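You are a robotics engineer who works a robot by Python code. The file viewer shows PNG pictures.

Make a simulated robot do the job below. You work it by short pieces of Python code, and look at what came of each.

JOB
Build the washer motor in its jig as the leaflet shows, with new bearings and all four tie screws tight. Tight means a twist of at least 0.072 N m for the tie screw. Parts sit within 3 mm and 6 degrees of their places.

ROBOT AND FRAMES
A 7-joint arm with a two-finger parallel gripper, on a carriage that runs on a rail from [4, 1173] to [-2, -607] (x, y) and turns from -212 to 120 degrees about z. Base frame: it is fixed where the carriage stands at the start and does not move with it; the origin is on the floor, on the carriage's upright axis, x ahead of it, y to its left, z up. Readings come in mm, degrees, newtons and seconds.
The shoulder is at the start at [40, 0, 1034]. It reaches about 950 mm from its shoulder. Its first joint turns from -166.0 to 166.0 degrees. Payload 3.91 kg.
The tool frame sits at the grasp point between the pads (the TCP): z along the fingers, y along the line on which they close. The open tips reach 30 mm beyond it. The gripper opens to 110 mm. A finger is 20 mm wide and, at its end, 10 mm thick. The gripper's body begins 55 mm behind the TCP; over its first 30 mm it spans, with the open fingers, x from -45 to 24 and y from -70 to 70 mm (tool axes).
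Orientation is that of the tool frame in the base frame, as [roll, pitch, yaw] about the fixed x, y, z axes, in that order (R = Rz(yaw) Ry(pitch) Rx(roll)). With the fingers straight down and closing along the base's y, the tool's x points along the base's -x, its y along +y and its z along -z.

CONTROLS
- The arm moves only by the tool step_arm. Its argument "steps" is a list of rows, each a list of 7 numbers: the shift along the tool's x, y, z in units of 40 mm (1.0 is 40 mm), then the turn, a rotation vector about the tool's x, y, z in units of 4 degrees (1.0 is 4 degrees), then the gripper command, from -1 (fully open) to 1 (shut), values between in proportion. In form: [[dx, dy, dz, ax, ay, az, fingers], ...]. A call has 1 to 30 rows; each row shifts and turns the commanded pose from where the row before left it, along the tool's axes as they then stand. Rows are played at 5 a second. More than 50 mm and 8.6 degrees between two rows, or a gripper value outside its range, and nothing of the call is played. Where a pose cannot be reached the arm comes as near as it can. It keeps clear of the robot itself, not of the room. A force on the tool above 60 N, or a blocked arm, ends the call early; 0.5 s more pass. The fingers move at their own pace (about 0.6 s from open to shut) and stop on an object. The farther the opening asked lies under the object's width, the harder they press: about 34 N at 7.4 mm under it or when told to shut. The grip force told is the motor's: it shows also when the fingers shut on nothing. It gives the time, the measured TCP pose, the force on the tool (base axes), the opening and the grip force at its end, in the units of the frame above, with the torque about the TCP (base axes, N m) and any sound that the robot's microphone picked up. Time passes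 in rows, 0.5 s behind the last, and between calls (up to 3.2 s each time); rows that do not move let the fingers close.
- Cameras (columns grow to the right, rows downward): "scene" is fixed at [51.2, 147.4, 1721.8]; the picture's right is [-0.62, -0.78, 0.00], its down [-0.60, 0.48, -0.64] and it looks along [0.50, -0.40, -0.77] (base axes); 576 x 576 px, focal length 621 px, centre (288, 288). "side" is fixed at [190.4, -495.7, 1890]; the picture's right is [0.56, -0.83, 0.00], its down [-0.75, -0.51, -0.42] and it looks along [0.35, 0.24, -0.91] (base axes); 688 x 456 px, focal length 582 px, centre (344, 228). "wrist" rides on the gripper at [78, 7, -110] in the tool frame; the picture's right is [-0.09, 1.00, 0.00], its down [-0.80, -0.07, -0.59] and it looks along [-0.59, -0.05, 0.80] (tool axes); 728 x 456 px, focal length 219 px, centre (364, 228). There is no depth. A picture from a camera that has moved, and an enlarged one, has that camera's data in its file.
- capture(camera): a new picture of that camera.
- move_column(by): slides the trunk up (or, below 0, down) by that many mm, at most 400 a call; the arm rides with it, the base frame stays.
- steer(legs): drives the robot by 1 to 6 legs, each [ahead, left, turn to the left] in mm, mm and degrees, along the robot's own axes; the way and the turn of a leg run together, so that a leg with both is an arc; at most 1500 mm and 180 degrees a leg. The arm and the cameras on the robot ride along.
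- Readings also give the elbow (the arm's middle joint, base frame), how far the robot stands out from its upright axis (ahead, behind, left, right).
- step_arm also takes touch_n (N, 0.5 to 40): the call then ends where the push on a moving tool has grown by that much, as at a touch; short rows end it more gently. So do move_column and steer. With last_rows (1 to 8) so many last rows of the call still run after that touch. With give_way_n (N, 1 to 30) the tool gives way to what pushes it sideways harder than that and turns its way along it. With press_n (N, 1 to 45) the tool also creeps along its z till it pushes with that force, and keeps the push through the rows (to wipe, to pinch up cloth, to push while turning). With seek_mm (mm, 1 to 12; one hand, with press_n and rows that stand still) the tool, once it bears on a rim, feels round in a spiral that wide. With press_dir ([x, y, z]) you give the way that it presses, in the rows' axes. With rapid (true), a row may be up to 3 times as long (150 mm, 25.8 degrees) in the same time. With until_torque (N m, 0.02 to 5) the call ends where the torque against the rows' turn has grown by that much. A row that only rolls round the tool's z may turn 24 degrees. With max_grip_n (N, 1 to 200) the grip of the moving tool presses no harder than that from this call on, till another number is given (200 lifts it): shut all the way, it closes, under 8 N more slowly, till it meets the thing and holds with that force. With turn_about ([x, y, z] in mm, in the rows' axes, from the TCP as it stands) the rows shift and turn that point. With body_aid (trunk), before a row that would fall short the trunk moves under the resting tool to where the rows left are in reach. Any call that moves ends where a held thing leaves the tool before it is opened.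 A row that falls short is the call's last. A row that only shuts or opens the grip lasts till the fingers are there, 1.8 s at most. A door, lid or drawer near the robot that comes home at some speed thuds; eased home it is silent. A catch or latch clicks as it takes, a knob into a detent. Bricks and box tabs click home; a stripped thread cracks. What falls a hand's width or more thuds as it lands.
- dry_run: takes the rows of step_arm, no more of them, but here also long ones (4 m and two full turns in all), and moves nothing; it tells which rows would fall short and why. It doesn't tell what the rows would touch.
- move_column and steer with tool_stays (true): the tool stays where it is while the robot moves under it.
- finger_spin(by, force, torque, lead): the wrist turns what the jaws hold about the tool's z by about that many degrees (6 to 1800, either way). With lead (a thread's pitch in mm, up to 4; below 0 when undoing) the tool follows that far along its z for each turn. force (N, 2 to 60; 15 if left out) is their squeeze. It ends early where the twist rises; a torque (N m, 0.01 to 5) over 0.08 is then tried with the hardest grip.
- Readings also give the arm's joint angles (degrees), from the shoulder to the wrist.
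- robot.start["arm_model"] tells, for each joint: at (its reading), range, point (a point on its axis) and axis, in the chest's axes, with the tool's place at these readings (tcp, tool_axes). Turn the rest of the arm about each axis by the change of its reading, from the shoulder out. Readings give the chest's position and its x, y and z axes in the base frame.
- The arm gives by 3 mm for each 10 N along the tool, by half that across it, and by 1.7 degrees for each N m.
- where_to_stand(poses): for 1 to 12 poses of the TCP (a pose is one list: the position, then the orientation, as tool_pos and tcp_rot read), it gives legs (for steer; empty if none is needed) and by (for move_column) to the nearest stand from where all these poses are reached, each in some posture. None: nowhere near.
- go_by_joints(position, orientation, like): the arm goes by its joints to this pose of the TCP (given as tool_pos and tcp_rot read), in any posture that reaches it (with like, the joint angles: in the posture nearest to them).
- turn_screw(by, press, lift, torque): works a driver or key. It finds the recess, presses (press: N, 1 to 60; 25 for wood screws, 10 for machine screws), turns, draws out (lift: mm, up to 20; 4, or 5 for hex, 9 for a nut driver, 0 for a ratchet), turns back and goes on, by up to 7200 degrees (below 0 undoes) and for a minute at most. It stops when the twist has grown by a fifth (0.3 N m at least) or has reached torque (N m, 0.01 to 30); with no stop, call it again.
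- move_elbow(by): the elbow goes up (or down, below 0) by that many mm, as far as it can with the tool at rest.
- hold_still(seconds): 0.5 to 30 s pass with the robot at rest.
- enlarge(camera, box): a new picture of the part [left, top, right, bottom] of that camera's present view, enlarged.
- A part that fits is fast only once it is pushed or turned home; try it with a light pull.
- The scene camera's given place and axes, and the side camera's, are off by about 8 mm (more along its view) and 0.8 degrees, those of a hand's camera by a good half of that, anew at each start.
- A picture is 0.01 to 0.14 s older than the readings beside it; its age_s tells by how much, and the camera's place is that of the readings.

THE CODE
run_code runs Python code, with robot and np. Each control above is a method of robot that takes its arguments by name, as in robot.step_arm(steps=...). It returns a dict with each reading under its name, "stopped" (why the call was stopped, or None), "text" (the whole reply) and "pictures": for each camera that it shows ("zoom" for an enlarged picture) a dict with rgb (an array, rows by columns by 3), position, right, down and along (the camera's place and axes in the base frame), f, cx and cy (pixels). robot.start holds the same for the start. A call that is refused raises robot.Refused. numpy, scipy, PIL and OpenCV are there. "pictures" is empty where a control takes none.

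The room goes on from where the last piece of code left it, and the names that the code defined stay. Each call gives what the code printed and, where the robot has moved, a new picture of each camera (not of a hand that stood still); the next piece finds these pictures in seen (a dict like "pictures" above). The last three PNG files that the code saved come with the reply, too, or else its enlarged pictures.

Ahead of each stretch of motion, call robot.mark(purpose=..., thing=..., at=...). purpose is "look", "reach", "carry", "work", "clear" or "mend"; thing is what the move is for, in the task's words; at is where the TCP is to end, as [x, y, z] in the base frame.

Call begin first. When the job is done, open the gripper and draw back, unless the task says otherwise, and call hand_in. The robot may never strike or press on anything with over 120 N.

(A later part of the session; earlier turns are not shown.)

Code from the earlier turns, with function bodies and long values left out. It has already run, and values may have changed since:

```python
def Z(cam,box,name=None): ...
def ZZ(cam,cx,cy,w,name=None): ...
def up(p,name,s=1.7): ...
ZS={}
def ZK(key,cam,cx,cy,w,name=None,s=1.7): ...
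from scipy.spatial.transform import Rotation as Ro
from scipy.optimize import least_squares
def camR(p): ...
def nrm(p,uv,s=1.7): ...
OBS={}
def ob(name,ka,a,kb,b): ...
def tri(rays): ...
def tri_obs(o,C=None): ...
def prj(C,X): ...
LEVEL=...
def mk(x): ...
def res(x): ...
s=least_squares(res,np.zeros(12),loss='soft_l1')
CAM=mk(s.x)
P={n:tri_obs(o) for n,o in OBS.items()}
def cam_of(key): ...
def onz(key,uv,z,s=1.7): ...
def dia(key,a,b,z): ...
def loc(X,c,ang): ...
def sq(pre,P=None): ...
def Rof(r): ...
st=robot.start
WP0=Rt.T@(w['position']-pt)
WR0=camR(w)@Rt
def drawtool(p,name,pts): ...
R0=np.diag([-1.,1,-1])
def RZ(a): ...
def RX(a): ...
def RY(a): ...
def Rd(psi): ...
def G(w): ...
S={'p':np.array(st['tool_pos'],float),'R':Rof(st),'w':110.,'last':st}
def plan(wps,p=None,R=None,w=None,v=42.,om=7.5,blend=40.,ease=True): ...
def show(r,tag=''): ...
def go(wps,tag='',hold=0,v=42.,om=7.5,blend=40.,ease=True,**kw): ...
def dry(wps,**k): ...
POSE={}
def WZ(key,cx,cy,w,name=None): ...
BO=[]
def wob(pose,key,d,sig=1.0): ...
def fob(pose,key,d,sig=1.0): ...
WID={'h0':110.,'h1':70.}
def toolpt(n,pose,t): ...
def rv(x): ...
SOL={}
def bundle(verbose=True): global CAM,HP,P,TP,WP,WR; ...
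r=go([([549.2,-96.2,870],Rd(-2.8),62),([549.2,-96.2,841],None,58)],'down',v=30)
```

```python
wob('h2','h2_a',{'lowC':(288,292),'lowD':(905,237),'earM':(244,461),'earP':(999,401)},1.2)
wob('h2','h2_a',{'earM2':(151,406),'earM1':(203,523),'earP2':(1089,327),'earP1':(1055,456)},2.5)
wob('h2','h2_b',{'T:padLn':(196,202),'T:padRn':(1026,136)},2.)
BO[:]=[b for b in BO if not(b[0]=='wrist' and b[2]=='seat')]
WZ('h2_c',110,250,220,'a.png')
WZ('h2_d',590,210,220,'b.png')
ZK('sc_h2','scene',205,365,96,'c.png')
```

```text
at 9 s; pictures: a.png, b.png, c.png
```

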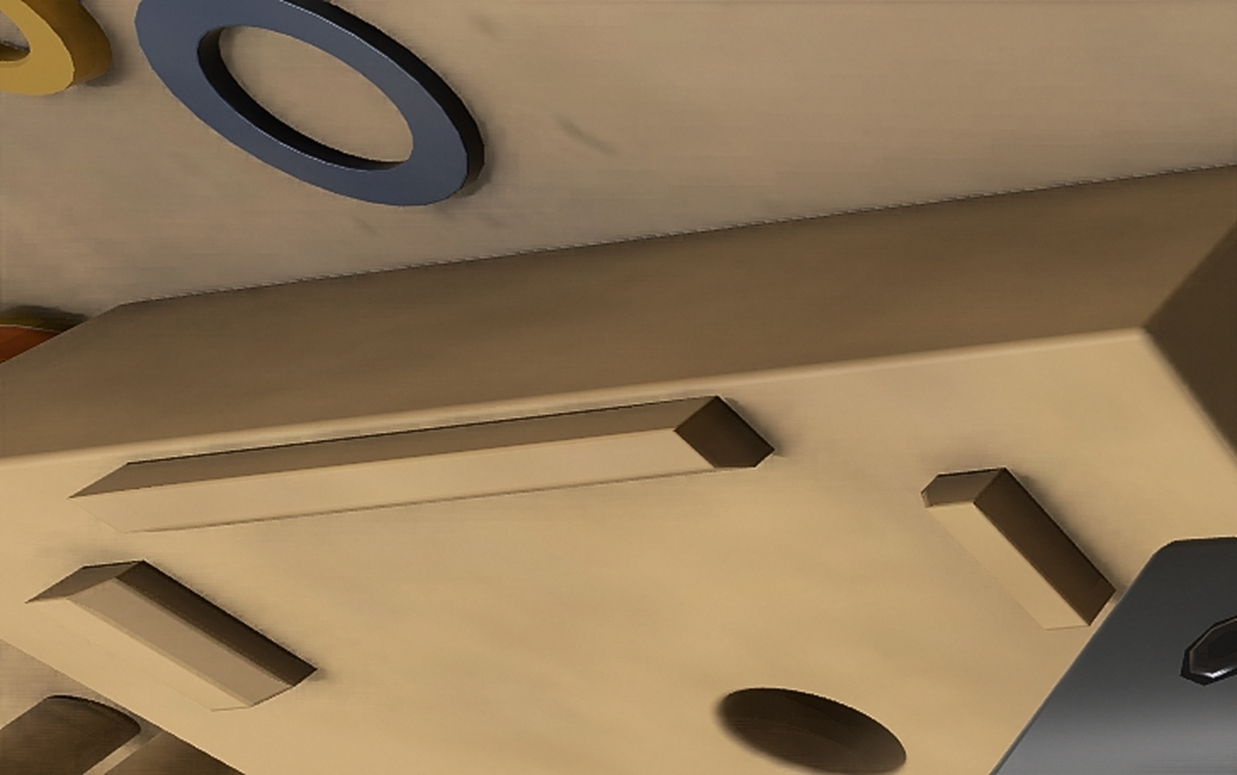

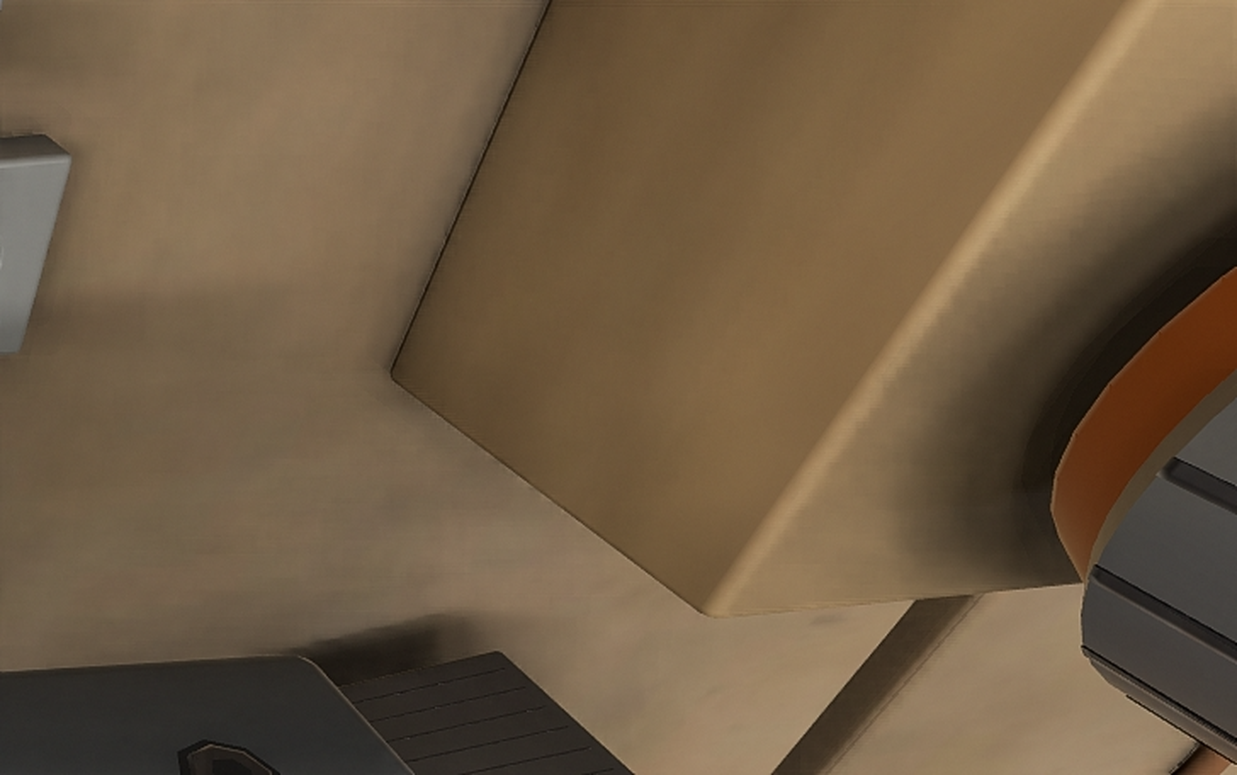

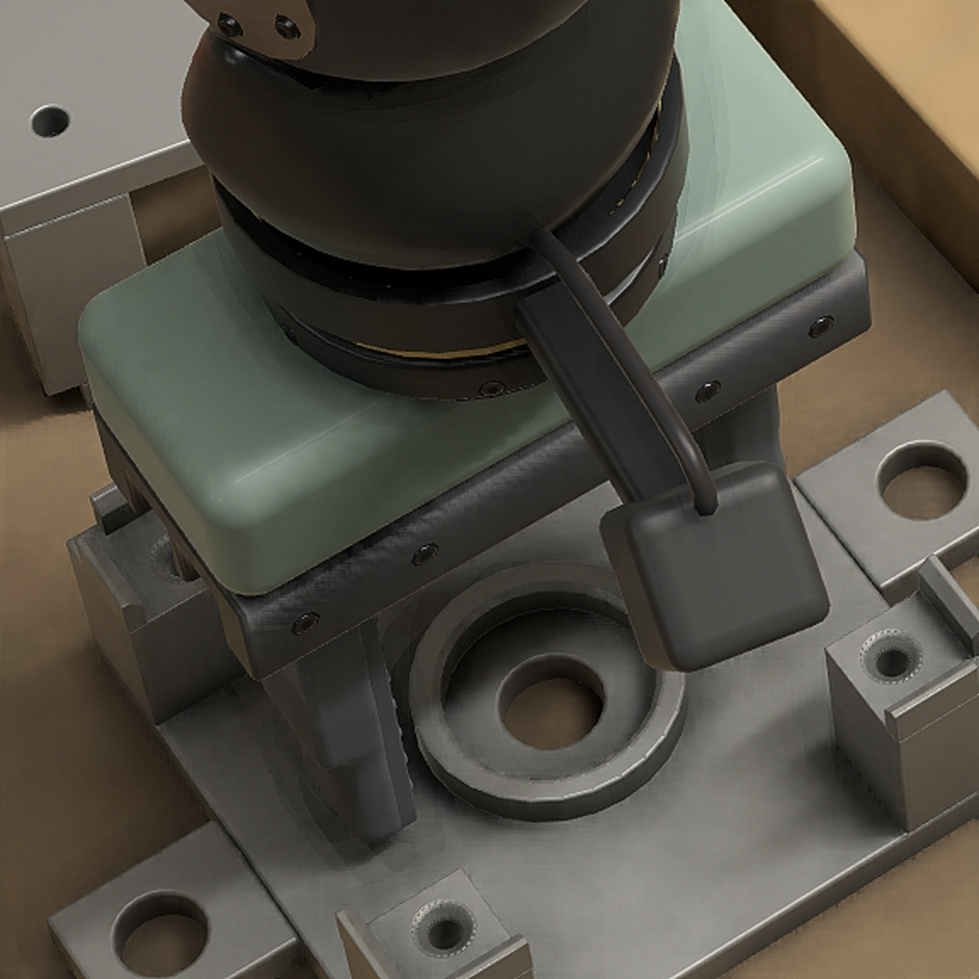

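```python
wob('h2','h2_c',{'jigH':(809,733),'jigD':(1143,329)},4)
wob('h2','h2_c',{'wave':(298,93)},4)
fob('h2','sc_h2',{'T:bPo':(305,624),'T:bPi':(425,554),'T:bMi':(708,392),'T:bMo':(821,327)})
fob('h2','sc_h2',{'T:padRn':(416,820)},2)
import types
src_fix=True
def bundle(verbose=True,PS=1.0):
    global CAM,WP,WR,P,HP,TP
    names=sorted({b[2] for b in BO if not b[2].startswith('T:')}); poses=sorted({b[1] for b in BO if b[1]})
    ip={n:25+6*len(poses)+3*i for i,n in enumerate(names)}; ih={k:25+6*i for i,k in enumerate(poses)}
    x0=np.zeros(25+6*len(poses)+3*len(names)); x0[:25]=SOL['g']
    for k in poses: x0[ih[k]:ih[k]+6]=SOL.get(k,np.zeros(6))
    for n in names: x0[ip[n]:ip[n]+3]=P[n]
    Hr={k:(np.array(POSE[k]['tool_pos'],float),Rof(POSE[k])) for k in poses}
    def un(x):
        return mk(x[:12]),WP0+x[12:15],WR0@rv(x[15:18]).T,{k:(Hr[k][0]+x[ih[k]:ih[k]+3],rv(x[ih[k]+3:ih[k]+6])@Hr[k][1]) for k in poses}
    def f(x):
        C,wp,wr,H=un(x);r=[]
        for c,k,n,xy,sg in BO:
            if n.startswith('T:'):
                X=toolpt(n,k,x[18:25])
                q=prj((wp,wr),X) if c=='wrist' else prj(C[c],H[k][0]+H[k][1]@X)
            else:
                X=x[ip[n]:ip[n]+3]
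                q=prj((wp,wr),H[k][1].T@(X-H[k][0])) if c=='wrist' else prj(C[c],X)
            r+=list((q-xy)/sg)
        for g in LEVEL:
            z=np.array([x[ip[n]+2] for n in g]); r+=list((z-z.mean())/0.4)
        r+=list(x[[0,1,2,6,7,8]]/7)+list(x[[3,4,5,9,10,11]]/0.6)+list(x[12:15]/4)+list(x[15:18]/0.4)
        r+=[(x[22]-10)/0.3,(x[23]-30)/0.3,x[24]/2]
        for k in poses: r+=list(x[ih[k]:ih[k]+3]/PS)+list(x[ih[k]+3:ih[k]+6]/0.12)
        return np.array(r)
    q=least_squares(f,x0,loss='soft_l1',f_scale=2,x_scale='jac'); x=q.x
    CAM,WP,WR,HP=un(x); TP=x[18:25]; SOL['g']=x[:25]
    for k in poses: SOL[k]=x[ih[k]:ih[k]+6]
    for n in names: P[n]=x[ip[n]:ip[n]+3]
    print('cost',q.cost,'n',len(q.fun),'cams',x[:12],'wrist',x[12:18],'tool',x[18:25])
    for k in poses: print(k,SOL[k],HP[k][0])
    for i,b in enumerate(BO):
        e=q.fun[2*i:2*i+2]
        if np.linalg.norm(e)>3: print('  out',b[:3],e)
bundle()
for k in('low','jig','st','up','upc'): print(k,sq(k))
for n in('seat','earP','jigH','jigDb','rbCb','wave','bdD'): print(n,P[n])
print('boss in tool',HP['h2'][1].T@(np.r_[sq('low')[0][:2],P['earP'][2]]-HP['h2'][0]))
```

```text
cost 65.04872769410406 n 432 cams [-8.39 -5.14  9.77 -0.03 -0.09 -0.15 -0.1   1.6  -5.34  0.27  0.19  0.45] wrist [-0.36 -3.51  1.17  0.   -0.08 -0.26] tool [ 24.27 -65.72  25.29  46.16   9.85  30.     1.71]
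h0 [ 0.66 -0.03  0.69  0.   -0.12 -0.  ] [ 150.56 -412.23 1119.59]
h1 [ 0.53 -0.49 -0.16  0.02  0.05 -0.07] [556.53 -93.99 897.74]
h2 [-1.13  0.59 -0.58 -0.04  0.04 -0.01] [551.87 -96.31 842.62]
  out ('wrist', 'h1', 'T:padRf') [-1.31  3.58]
  out ('scene', 'h1', 'T:padRn') [ 3.94 -1.44]
  out ('side', 'h1', 'T:padRn') [3.31 1.91]
low (array([550.66, -96.71, 838.56]), np.float64(-2.8347620663793593), np.float64(84.32668525914777), np.float64(84.2857437517189))
jig (array([ 617.26, -299.51,  839.33]), np.float64(-0.21348450190829518), np.float64(135.35225635480023), np.float64(189.346782011136))
st (array([694.82,  34.27, 851.7 ]), np.float64(12.437671632690028), np.float64(84.25968567090145), np.float64(84.35144587375574))
up (array([ 696.7 , -130.35,  864.5 ]), np.float64(-13.469782382511449), np.float64(84.35459516486402), np.float64(84.452783100324))
upc (array([ 696.49, -130.66,  864.21]), np.float64(-13.406723985773587), np.float64(111.49336205010145), np.float64(111.55778210149873))
seat [550.59 -96.86 814.63]
earP [554.5  -22.35 807.89]
jigH [ 617.24 -299.46  839.84]
jigDb [ 549.98 -204.25  801.41]
rbCb [516.19  48.12 801.39]
wave [ 521.51 -330.01  802.9 ]
bdD [ 478.61 -419.77  807.03]
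boss in tool [ 1.28 -0.68 34.72]
at 9 s; pictures: none, as the robot has not moved
```

```python
S['p']=HP['h2'][0].copy(); S['R']=HP['h2'][1].copy()
def grip(w,tag='grip',n=1,**kw):
    r=robot.step_arm(steps=[[0,0,0,0,0,0,G(w)]]*n,**kw); S['w']=w; show(r,tag); return r
robot.mark(purpose='reach',thing='lower end shield',at=[550.7,-96.7,838.8])
rows,(p_,R_,w_)=plan([([550.66,-96.71,838.8],Rd(-2.83),54)])
rows+=[[0,0,0,0,0,0,G(54)],[0,0,0,0,0,0,G(30)]]
r=robot.step_arm(steps=rows); S.update(p=p_,R=R_,w=30.); show(r,'grip')
POSE['h3']=r
WZ('h3_a',367,185,330,'a.png')
```

```text
grip pos [550.1, -96.5, 840.1] cmd [550.66 -96.71 838.8 ] rot err [-0.21 -0.29 -0.07] F [-2.5, -0.9, 0.0] T [0.13, 0.0, 0.01] w 45.5 gf 34.2 stopped None
   > mean force: [-0.33, -0.44, -0.04]
   > joints allow a turn about the tool's z of: [210.0, -230.0]
at 10 s; pictures: scene, wrist, side, a.png
```

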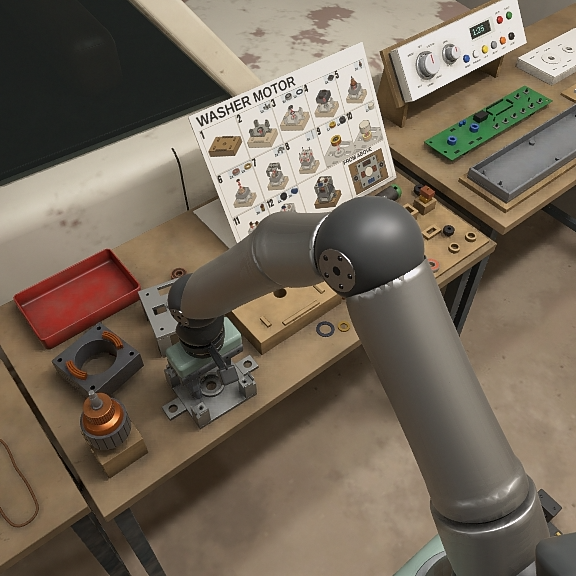

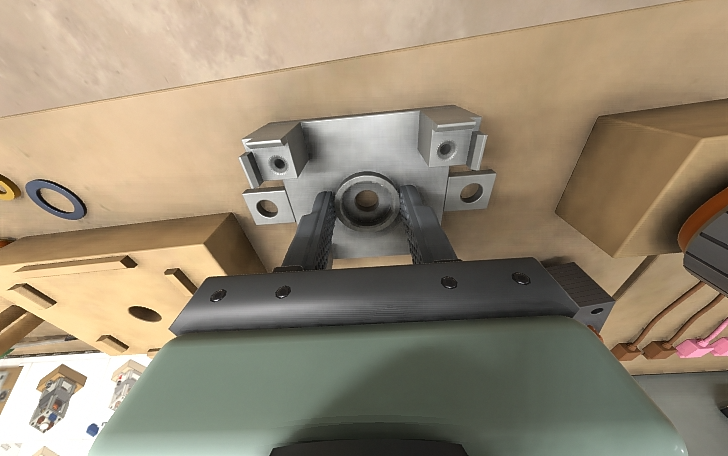

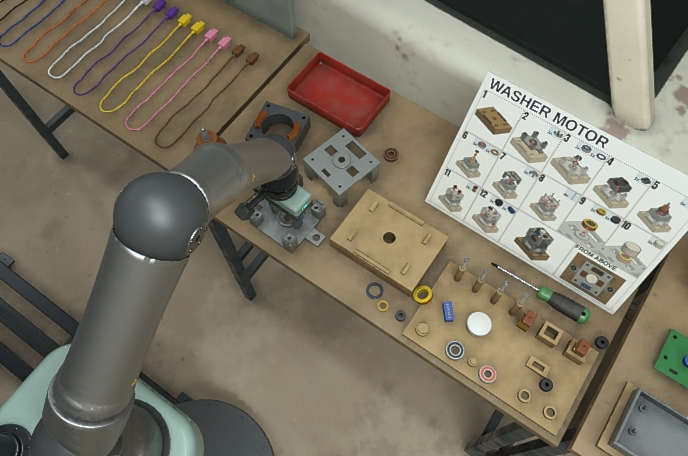

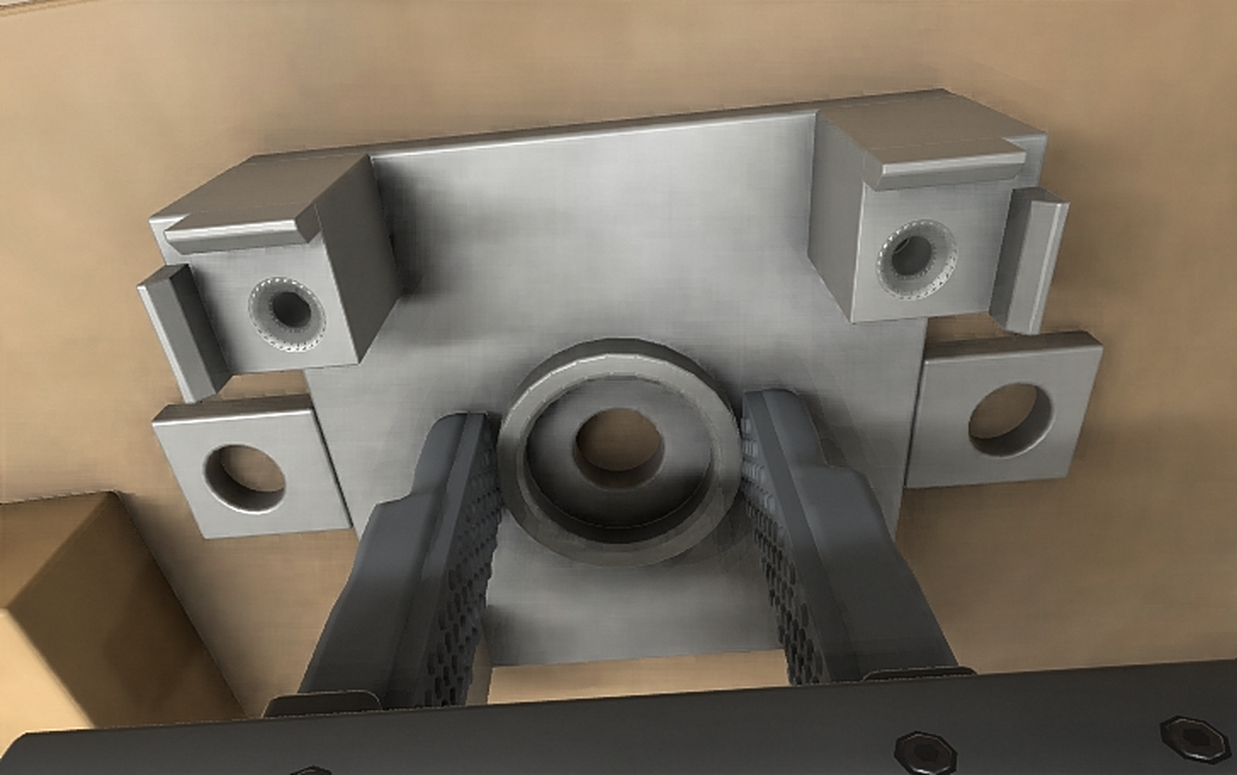

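```python
WZ('h3_b',367,212,130,'a.png')
def wray(key,uv):
    return WP,WR.T@np.r_[nrm(ZS[key],uv),1]
def wz(key,uv,z):
    o,d=wray(key,uv); return o+d*(z-o[2])/d[2]
def wx(key,uv,x):
    o,d=wray(key,uv); return o+d*(x-o[0])/d[0]
for key,w_,a,b in [('w0_l',110,(722,202),None),('w0_r',110,(393,175),None),('h1_f',70,(177,207),(1049,139)),('h2_b',58,(196,202),(1026,136)),('h3_a',45.5,(487,412),(744,392))]:
    print(key,w_/2,wz(key,a,30),None if b is None else wz(key,b,30))
def pnp(obs,x0=None,Rg=None,pg=None,rs=None):
    """obs: list of (X_obj, key, uv). Returns object->tool R,t"""
    def f(x):
        Rm=rv(x[3:])@Rg
        r=np.concatenate([(prj((WP,WR),Rm@np.array(X)+pg+x[:3])-nrm(ZS[k],uv))*ZS[k]['f']*1.7 for X,k,uv in obs])
        return np.r_[r,x[3:]/rs] if rs else r
    q=least_squares(f,np.zeros(6),loss='soft_l1',f_scale=2)
    return rv(q.x[3:])@Rg,pg+q.x[:3],np.abs(q.fun).max()
cl,al,_,_=sq('low')
LOWL={n:RZ(-al)@(P[n]-np.r_[cl[:2],P['earP'][2]]) for n in('lowA','lowB','lowC','lowD','earP','earM','earP1','earP2','earM1','earM2')}
for n in LOWL: print(n,LOWL[n])
Rl,tl,e=pnp([(LOWL[n],'h3_a',uv) for n,uv in {'lowC':(287,314),'lowD':(917,260),'earM':(245,478),'earP':(1011,419),'earM2':(152,422),'earM1':(204,539),'earP2':(1104,345),'earP1':(1069,476)}.items()],Rg=R0.T,pg=np.array([0,0,31.]))
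print(tl,np.degrees(Ro.from_matrix(Rl@R0).as_rotvec()),e)
```

```text
w0_l 55.0 [  9.89 -56.8   30.  ] None
w0_r 55.0 [ 9.79 56.58 30.  ] None
h1_f 35.0 [  9.89 -36.83  30.  ] [ 9.85 36.84 30.  ]
h2_b 29.0 [  9.81 -30.35  30.  ] [ 9.88 30.44 30.  ]
h3_a 22.75 [  9.98 -23.74  30.  ] [ 9.95 24.07 30.  ]
lowA [42.16 42.1  30.81]
lowB [ 42.17 -42.1   30.64]
lowC [-42.17 -42.19  30.61]
lowD [-42.15  42.19  30.62]
earP [ 0.16 74.46  0.  ]
earM [ -0.02 -74.38  -0.01]
earP1 [13.56 88.1  -0.48]
earP2 [-13.59  87.65  -0.24]
earM1 [ 13.41 -88.12  -0.49]
earM2 [-13.73 -88.    -0.47]
[-0.59  0.16 30.47] [-0.28 -0.1  -0.25] 1.959471527099519
at 10 s; pictures: a.png
```

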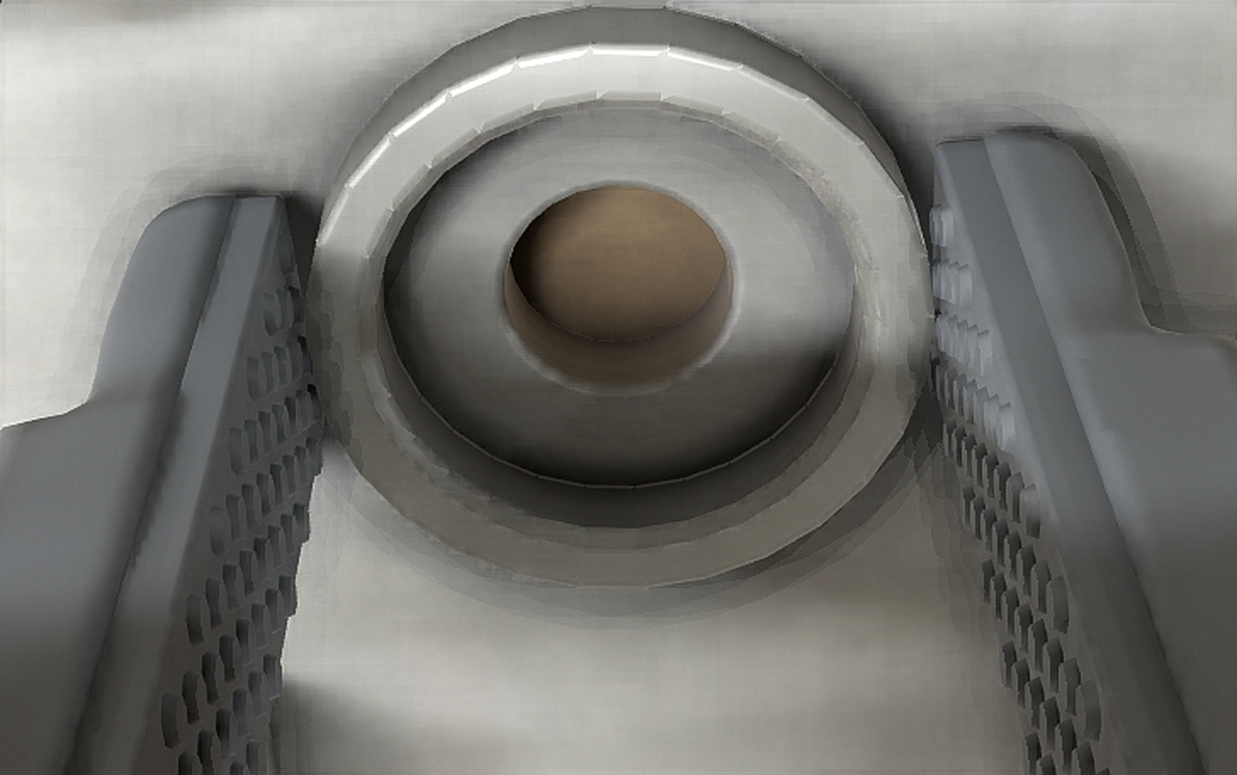

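```python
JC=np.array([617.25,-299.5]); JA=-0.2
robot.mark(purpose='carry',thing='lower end shield',at=[617,-299.5,876.6])
S['p']=np.array([550.66-0.59,-96.71-0.1,838.4])
r=go([([550.1,-96.8,935],),([616.7,-299.6,935],Rd(JA)),([616.7,-299.6,888],)],'carry',hold=2)
WZ('j1_a',367,200,400,'a.png')
ZK('sd_j1','side',390,232,150,'b.png')
```

```text
carry pos [617.7, -300.1, 890.3] cmd [ 616.7 -299.6  888. ] rot err [-0.3  0.  -0.1] F [-0.4, -0.3, -4.7] T [-0.02, 0.01, 0.01] w 45.5 gf 33.7 stopped None
   > mean force: [0.28, -0.34, -5.02]
   > joints allow a turn about the tool's z of: [220.0, -190.0]
at 12 s; pictures: scene, wrist, side, a.png, b.png
```

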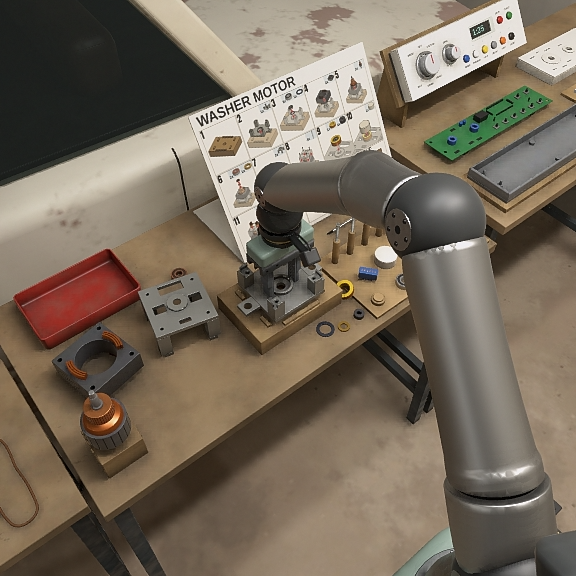

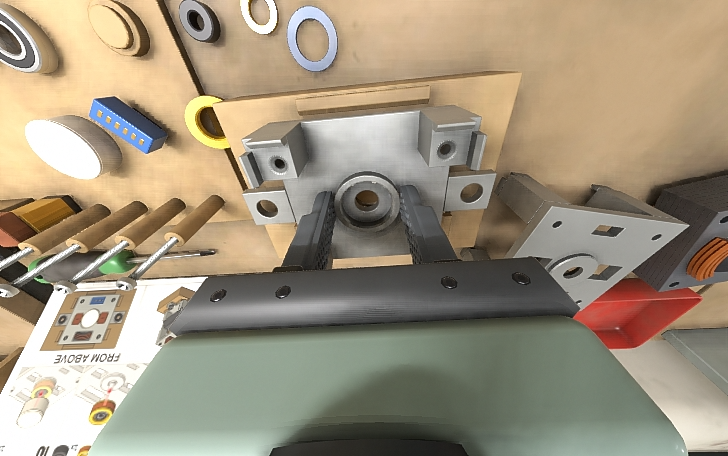

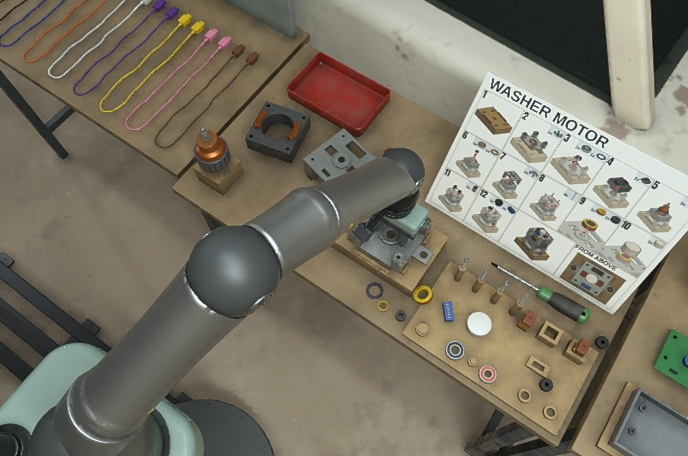

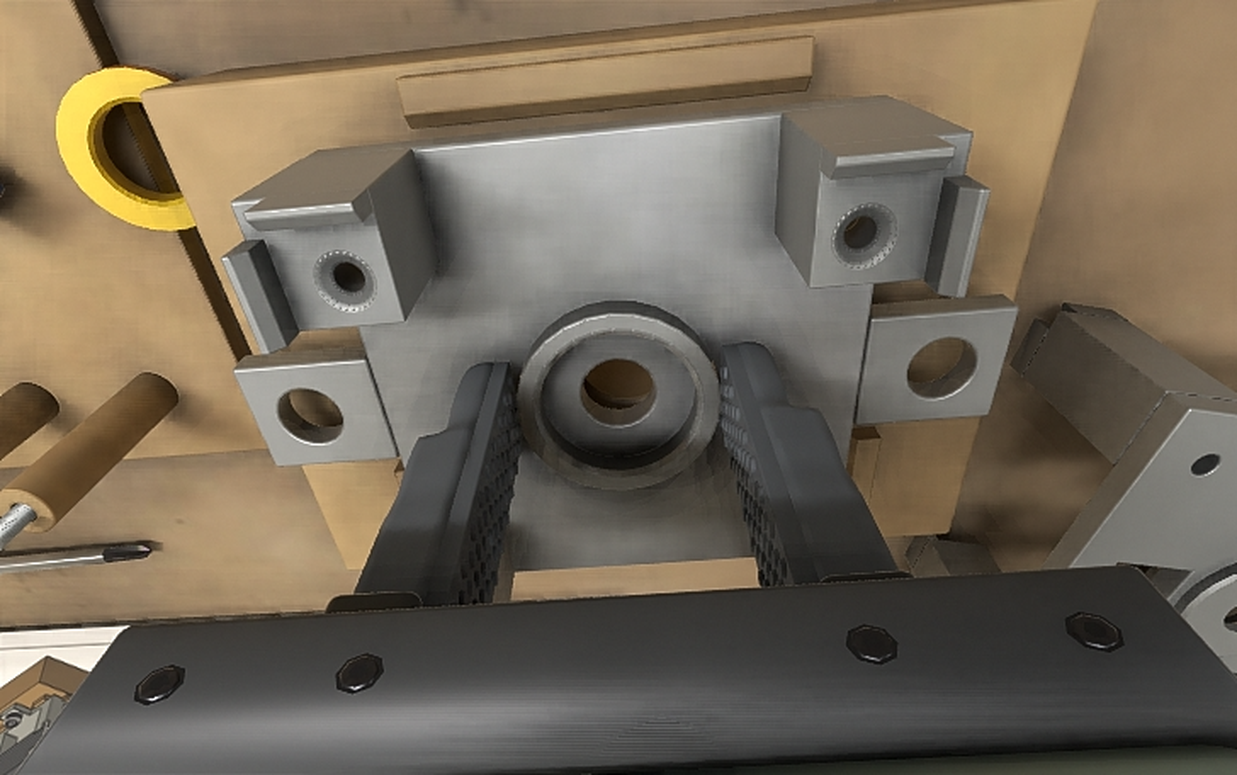

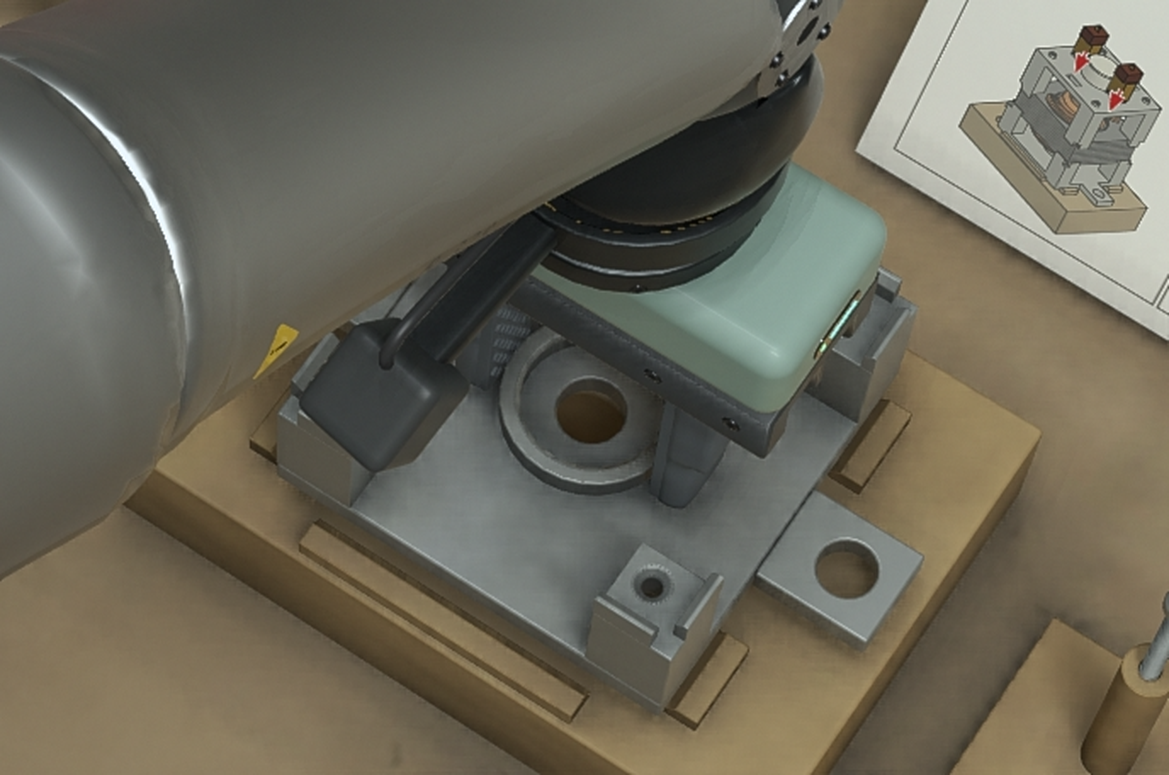

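```python
POSE['j1']=S['last']; WID['j1']=45.5
WZ('j1_b',215,70,270,'a.png')
WZ('j1_c',580,170,330,'b.png')
ZK('sc_j1','scene',283,290,110,'c.png')
```

```text
Traceback (most recent call last):
  File "code26", line 3, in <module>
    WZ('j1_b',215,70,270,'a.png')
    ~~^^^^^^^^^^^^^^^^^^^^^^^^^^^
  File "code16", line 5, in WZ
    p=Z('wrist',[int(cx-w/2),int(cy-h/2),int(cx+w/2),int(cy+h/2)]); ZS[key]=p
  File "code1", line 10, in Z
    r=robot.enlarge(camera=cam,box=box)
Refused: -14 is not a number from 0 to 456
at 12 s; pictures: none, as the robot has not moved
```

```python
def box(cam,cx,cy,w):
    H,W=robot.start['pictures'][cam]['rgb'].shape[:2]
    w=min(w,W);h=w*H/W
    cx=np.clip(cx,w/2,W-w/2);cy=np.clip(cy,h/2,H-h/2)
    return [int(cx-w/2),int(cy-h/2),int(cx+w/2),int(cy+h/2)]
def ZZ(cam,cx,cy,w,name=None): return Z(cam,box(cam,cx,cy,w),name)
def WZ(key,cx,cy,w,name=None,s=1.7):
    p=ZZ('wrist',cx,cy,w); ZS[key]=p
    if name: up(p,name,s)
    return p
WZ('j1_b',215,70,270,'a.png')
WZ('j1_c',580,170,330,'b.png')
ZK('sc_j1','scene',283,290,110,'c.png')
```

```text
at 12 s; pictures: a.png, b.png, c.png
```

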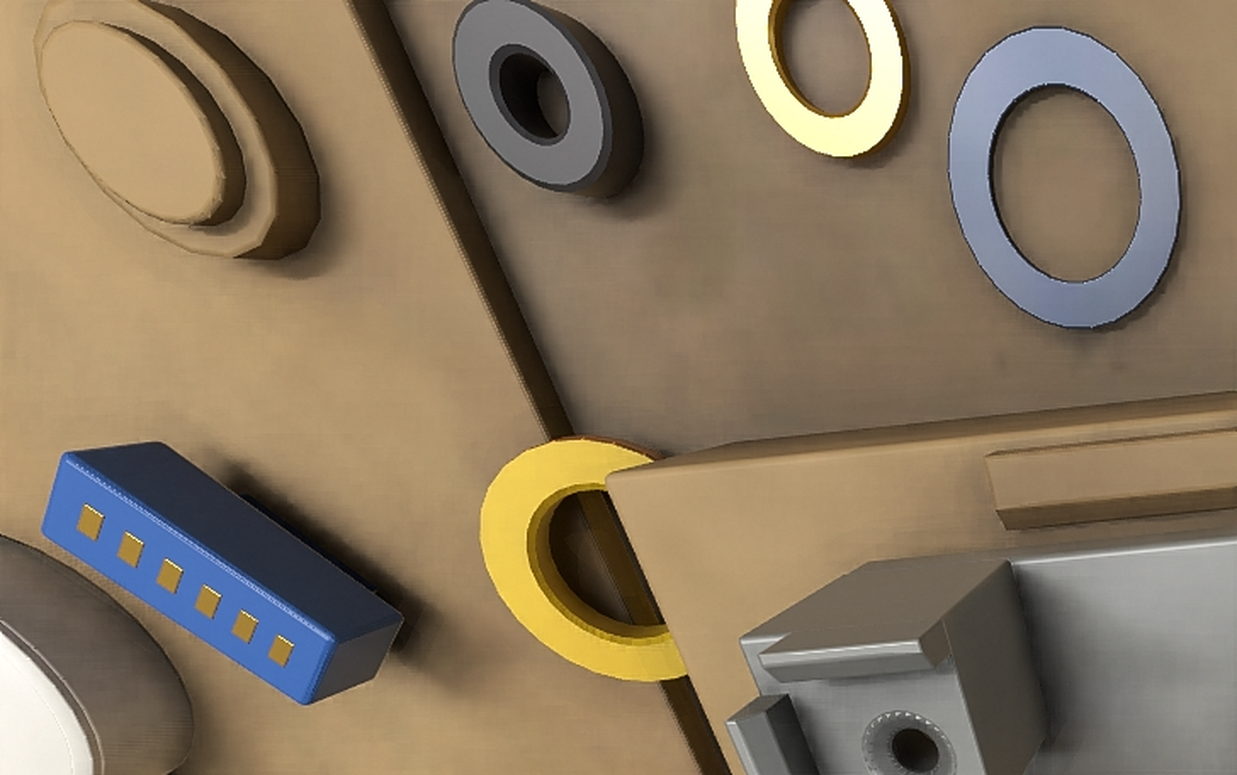

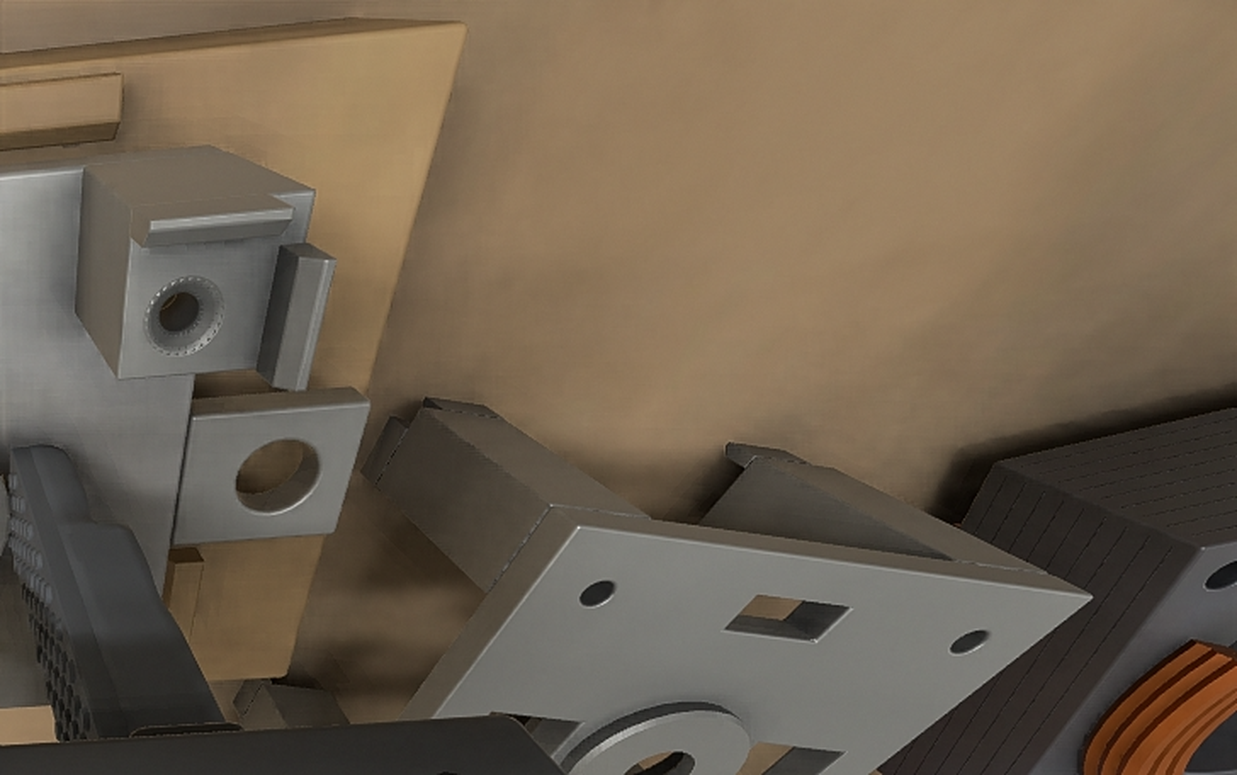

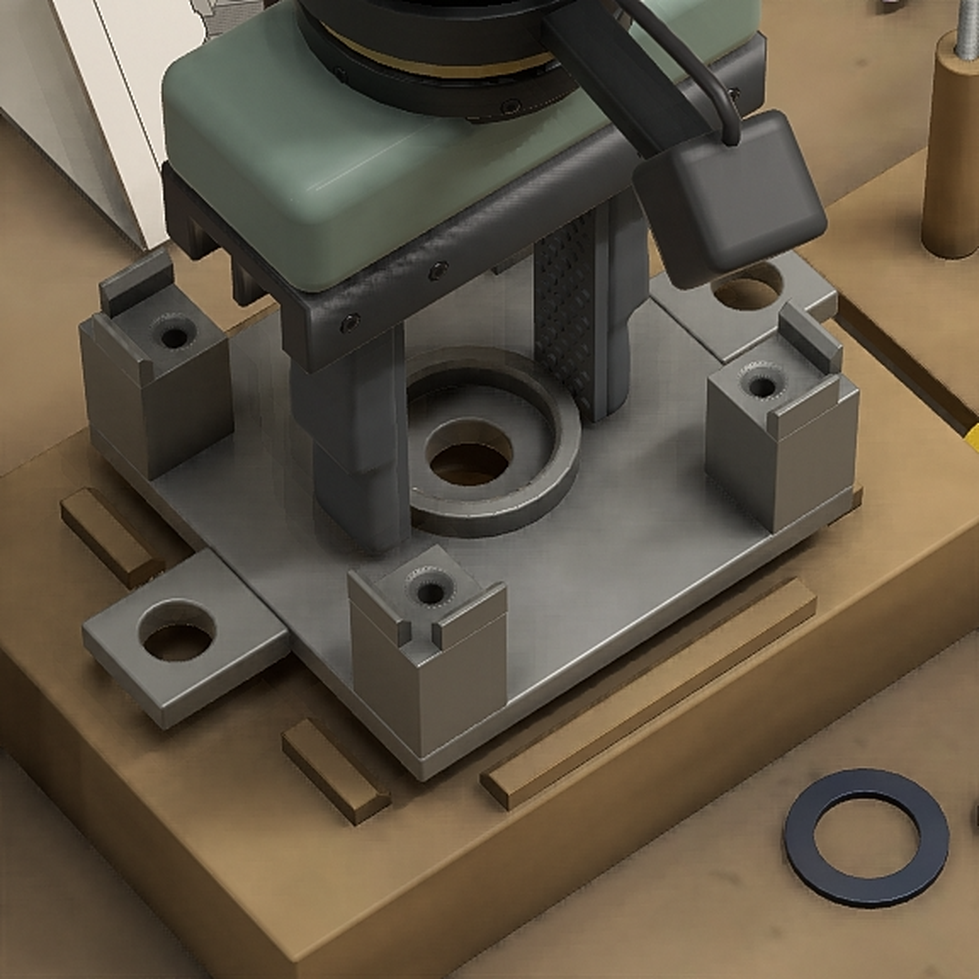

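```python
wob('j1','j1_b',{'mag':(529,95),'wave':(1064,186),'peg1':(133,124)},2.5)
wob('j1','j1_b',{'jigC':(606,475)},4)
wob('j1','j1_c',{'upC':(597,594),'upD':(969,642)},1.2)
wob('j1','j1_c',{'upcC':(579,527),'upcD':(1094,596),'jigD':(467,25)},3)
fob('j1','sc_j1',{'T:bPo':(351,323),'T:bPi':(438,271)})
fob('j1','sd_j1',{'T:bMi':(653,375),'T:bMo':(732,424)},1.5)
bundle()
for k in('low','jig','st','up'): print(k,sq(k))
for n in('seat','earP','jigH','jigDb','rbCb','wave','bdD'): print(n,P[n])
Rl,tl,e=pnp([(LOWL[n],'j1_a',uv) for n,uv in {'lowC':(345,281),'lowD':(864,236),'earM':(309,416),'earP':(941,368),'earM2':(234,371),'earM1':(276,465),'earP2':(1018,307),'earP1':(989,414)}.items()],Rg=R0.T,pg=np.array([0,0,31.]))
print(tl,np.degrees(Ro.from_matrix(Rl@R0).as_rotvec()),e)
hp,hr=HP['j1']
print('shield in world',hp+hr@tl,np.degrees(Ro.from_matrix(hr@Rl).as_rotvec()))
def fpt(key,uv,z): return onz(key,uv,z)
zz=(hp+hr@tl)[2]
print(fpt('sc_j1',(177,630),zz),fpt('sd_j1',(846,568),zz),(fpt('sc_j1',(177,630),zz)+fpt('sd_j1',(846,568),zz))/2)
```

```text
cost 70.39418614577761 n 464 cams [-8.2  -4.25  9.   -0.08 -0.13 -0.16 -0.32  3.12 -5.57  0.22  0.15  0.44] wrist [-0.29 -3.52  1.27 -0.   -0.12 -0.27] tool [ 24.36 -65.7   25.27  46.12   9.85  30.     1.69]
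h0 [ 0.76  0.1   0.8   0.01 -0.14  0.01] [ 150.66 -412.1  1119.7 ]
h1 [ 0.86 -0.18  0.3  -0.02  0.06 -0.08] [556.86 -93.68 898.2 ]
h2 [-0.75  0.86 -0.08 -0.08  0.05 -0.01] [552.25 -96.04 843.12]
j1 [-0.68 -0.73 -1.17  0.1   0.01  0.06] [ 617.02 -300.83  889.13]
  out ('wrist', 'h1', 'T:padRf') [-1.36  3.59]
  out ('scene', 'h1', 'T:padRn') [ 3.88 -1.38]
  out ('side', 'h1', 'T:padRn') [3.35 1.89]
low (array([550.99, -96.45, 839.11]), np.float64(-2.832946397844366), np.float64(84.26808765873368), np.float64(84.21445489937753))
jig (array([ 617.48, -299.02,  840.16]), np.float64(-0.23625804556011634), np.float64(135.30428254044716), np.float64(189.2631208995534))
st (array([695.02,  34.42, 852.23]), np.float64(12.442736124811184), np.float64(84.19919667935314), np.float64(84.27966299572385))
up (array([ 696.93, -130.07,  865.09]), np.float64(-13.46466175522124), np.float64(84.22240252464377), np.float64(84.3862826173537))
seat [550.93 -96.62 815.19]
earP [554.83 -22.18 808.44]
jigH [ 617.49 -299.03  840.61]
jigDb [ 550.37 -203.96  801.95]
rbCb [516.55  48.22 801.89]
wave [ 521.91 -329.61  803.6 ]
bdD [ 478.98 -419.27  807.85]
[-0.68  0.06 30.6 ] [-0.23 -0.14 -0.21] 1.4788456439487279
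shield in world [ 617.69 -300.89  858.54] [ 0.03 -0.12 -0.03]
[ 618.12 -226.96  858.54] [ 617.49 -374.87  858.54] [ 617.81 -300.91  858.54]
at 12 s; pictures: none, as the robot has not moved
```

```python
JC=np.array([617.5,-299.03]); JA=-0.24
S['p']=HP['j1'][0].copy(); S['R']=Rd(JA)
p0=S['p'].copy()
robot.mark(purpose='carry',thing='lower end shield',at=[616.8,-299,877])
r=go([(p0+[-0.2,1.85,-4],),(p0+[-0.2,1.85,-17],)],'set',v=4,blend=2,ease=False,touch_n=10)
ZK('sc_j2','scene',283,295,110,'c.png')
```

```text
set pos [616.3, -299.2, 878.9] cmd [ 616.3 -299.2  878.9] rot err [-0.2   0.   -0.06] F [0.2, -0.2, -3.1] T [0.13, -0.02, -0.02] w 45.5 gf 34.2 stopped stopped in row 5: the force on the tool changed by as much as was asked; the commanded pose now lies on the row's line, as far along as the tool got
   > joints allow a turn about the tool's z of: [220.0, -190.0]
   > stopped in row 5: the force on the tool changed by as much as was asked; the commanded pose now lies on the row's line, as far along as the tool got
at 14 s; pictures: scene, wrist, side, c.png
```

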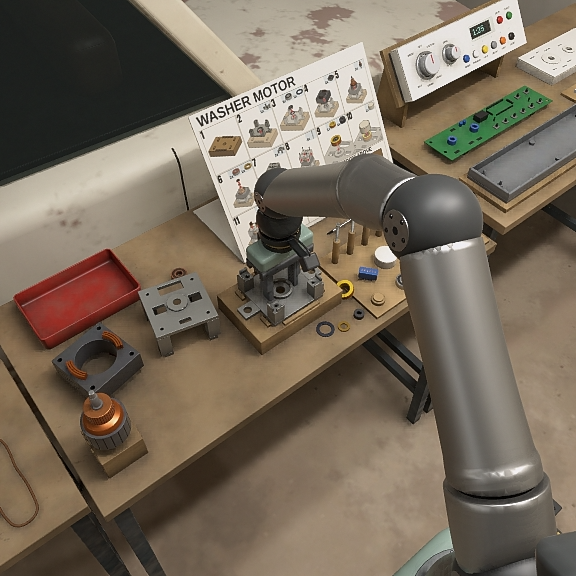

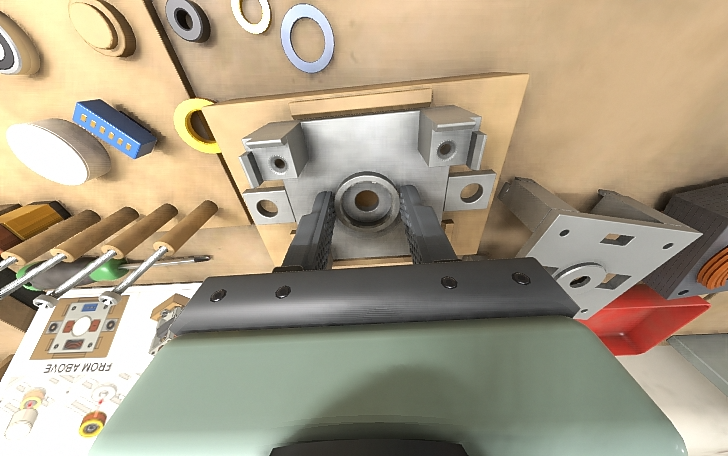

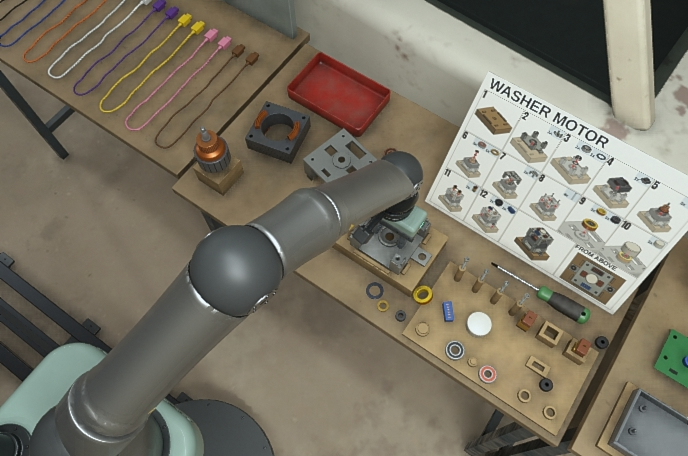

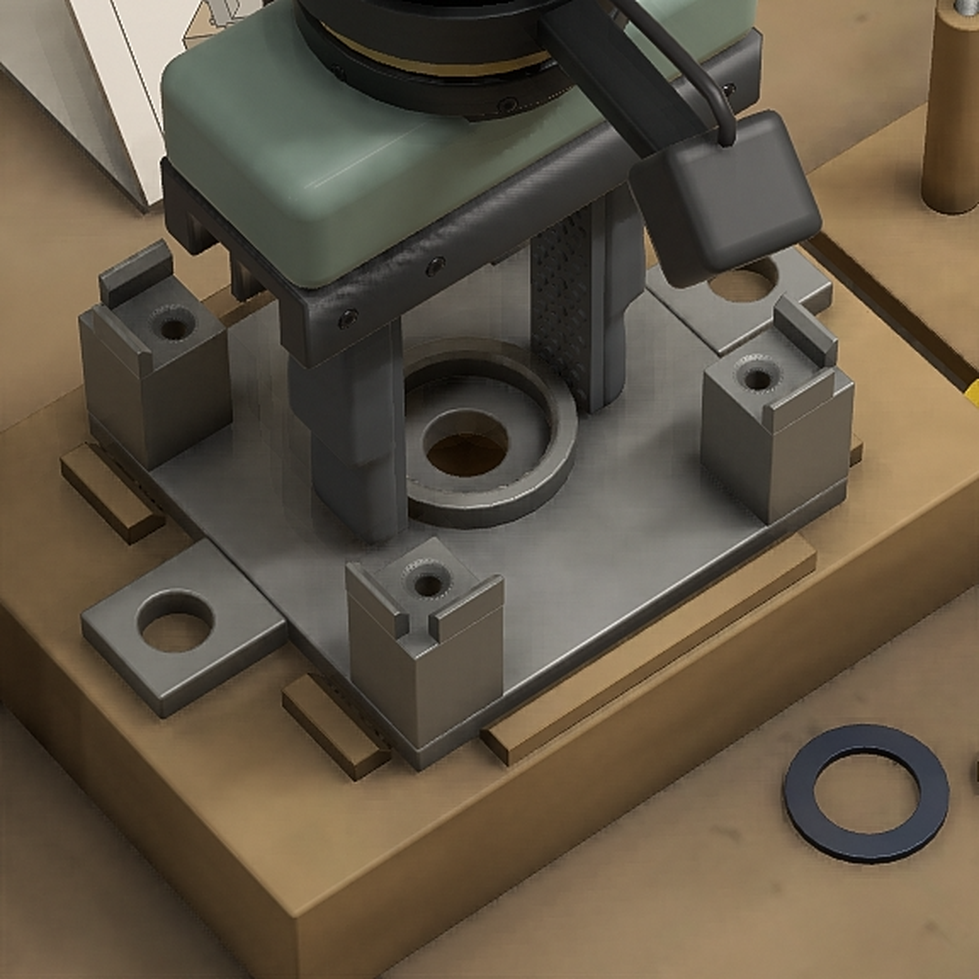

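```python
def pnpw(obs,pg,Rg,rs=None):
    def f(x):
        Rm=rv(x[3:])@Rg
        r=np.concatenate([(prj(CAM[cam_of(k)],Rm@np.array(X)+pg+x[:3])-nrm(ZS[k],uv))*ZS[k]['f']*1.7 for X,k,uv in obs])
        return np.r_[r,x[3:]/rs] if rs else r
    q=least_squares(f,np.zeros(6),loss='soft_l1',f_scale=2)
    return pg+q.x[:3],np.degrees(Ro.from_matrix(rv(q.x[3:])@Rg).as_rotvec()),np.abs(q.fun).max()
ZK('sd_j2','side',400,240,116,'b.png')
print(pnpw([(LOWL[n],'sc_j2',uv) for n,uv in {'lowA':(174,325),'lowC':(760,376),'lowD':(428,582),'earP':(176,620),'earP1':(81,619),'earP2':(160,699)}.items()],np.r_[JC,847],np.eye(3)))
```

```text
(array([ 616.12, -299.36,  849.02]), array([-0.09,  0.08, -0.47]), np.float64(3.7204217741391177))
at 14 s; pictures: b.png
```

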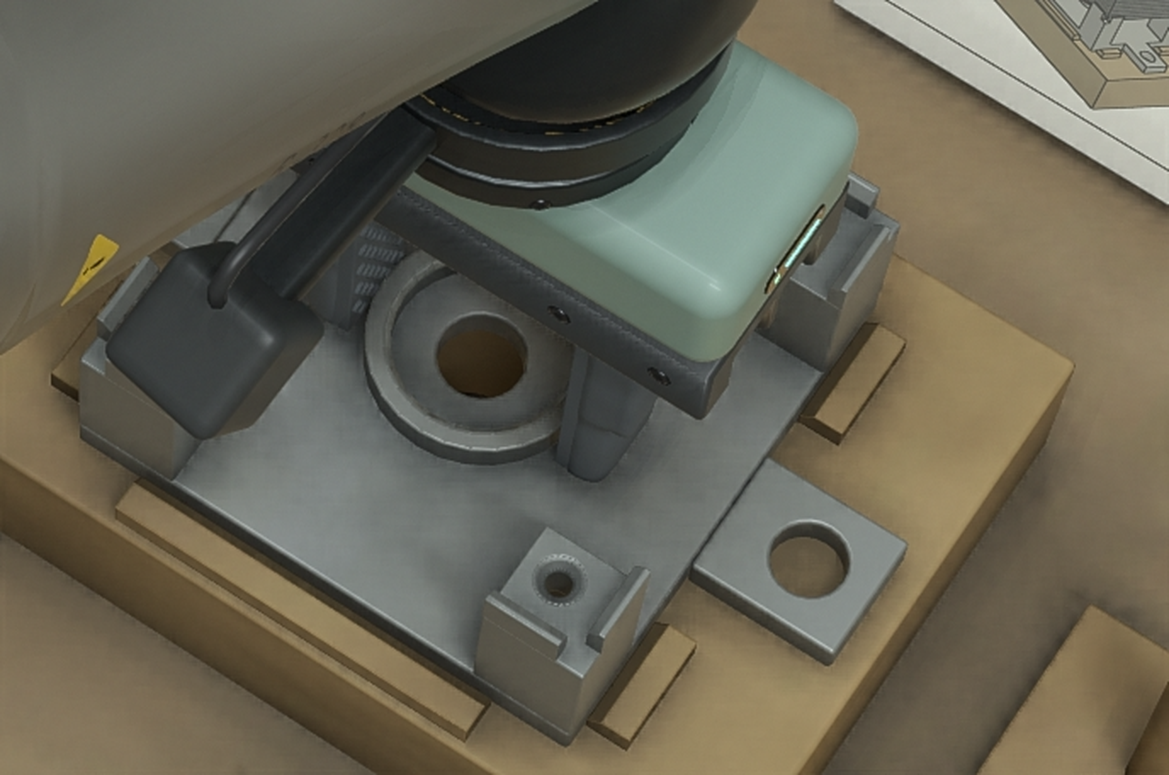

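```python
print(pnpw([(LOWL[n],'sc_j2',uv) for n,uv in {'lowA':(174,325),'lowC':(760,376),'lowD':(428,582),'earP':(176,620),'earP1':(81,619),'earP2':(160,699)}.items()]+[(LOWL[n],'sd_j2',uv) for n,uv in {'lowC':(559,581),'earM':(809,560),'earM1':(906,546),'earM2':(830,653)}.items()],np.r_[JC,847],np.eye(3)))
```

```text
(array([ 616.77, -299.41,  848.7 ]), array([ 0.02, -0.3 , -0.12]), np.float64(3.5742569221801954))
at 14 s; pictures: none, as the robot has not moved
```

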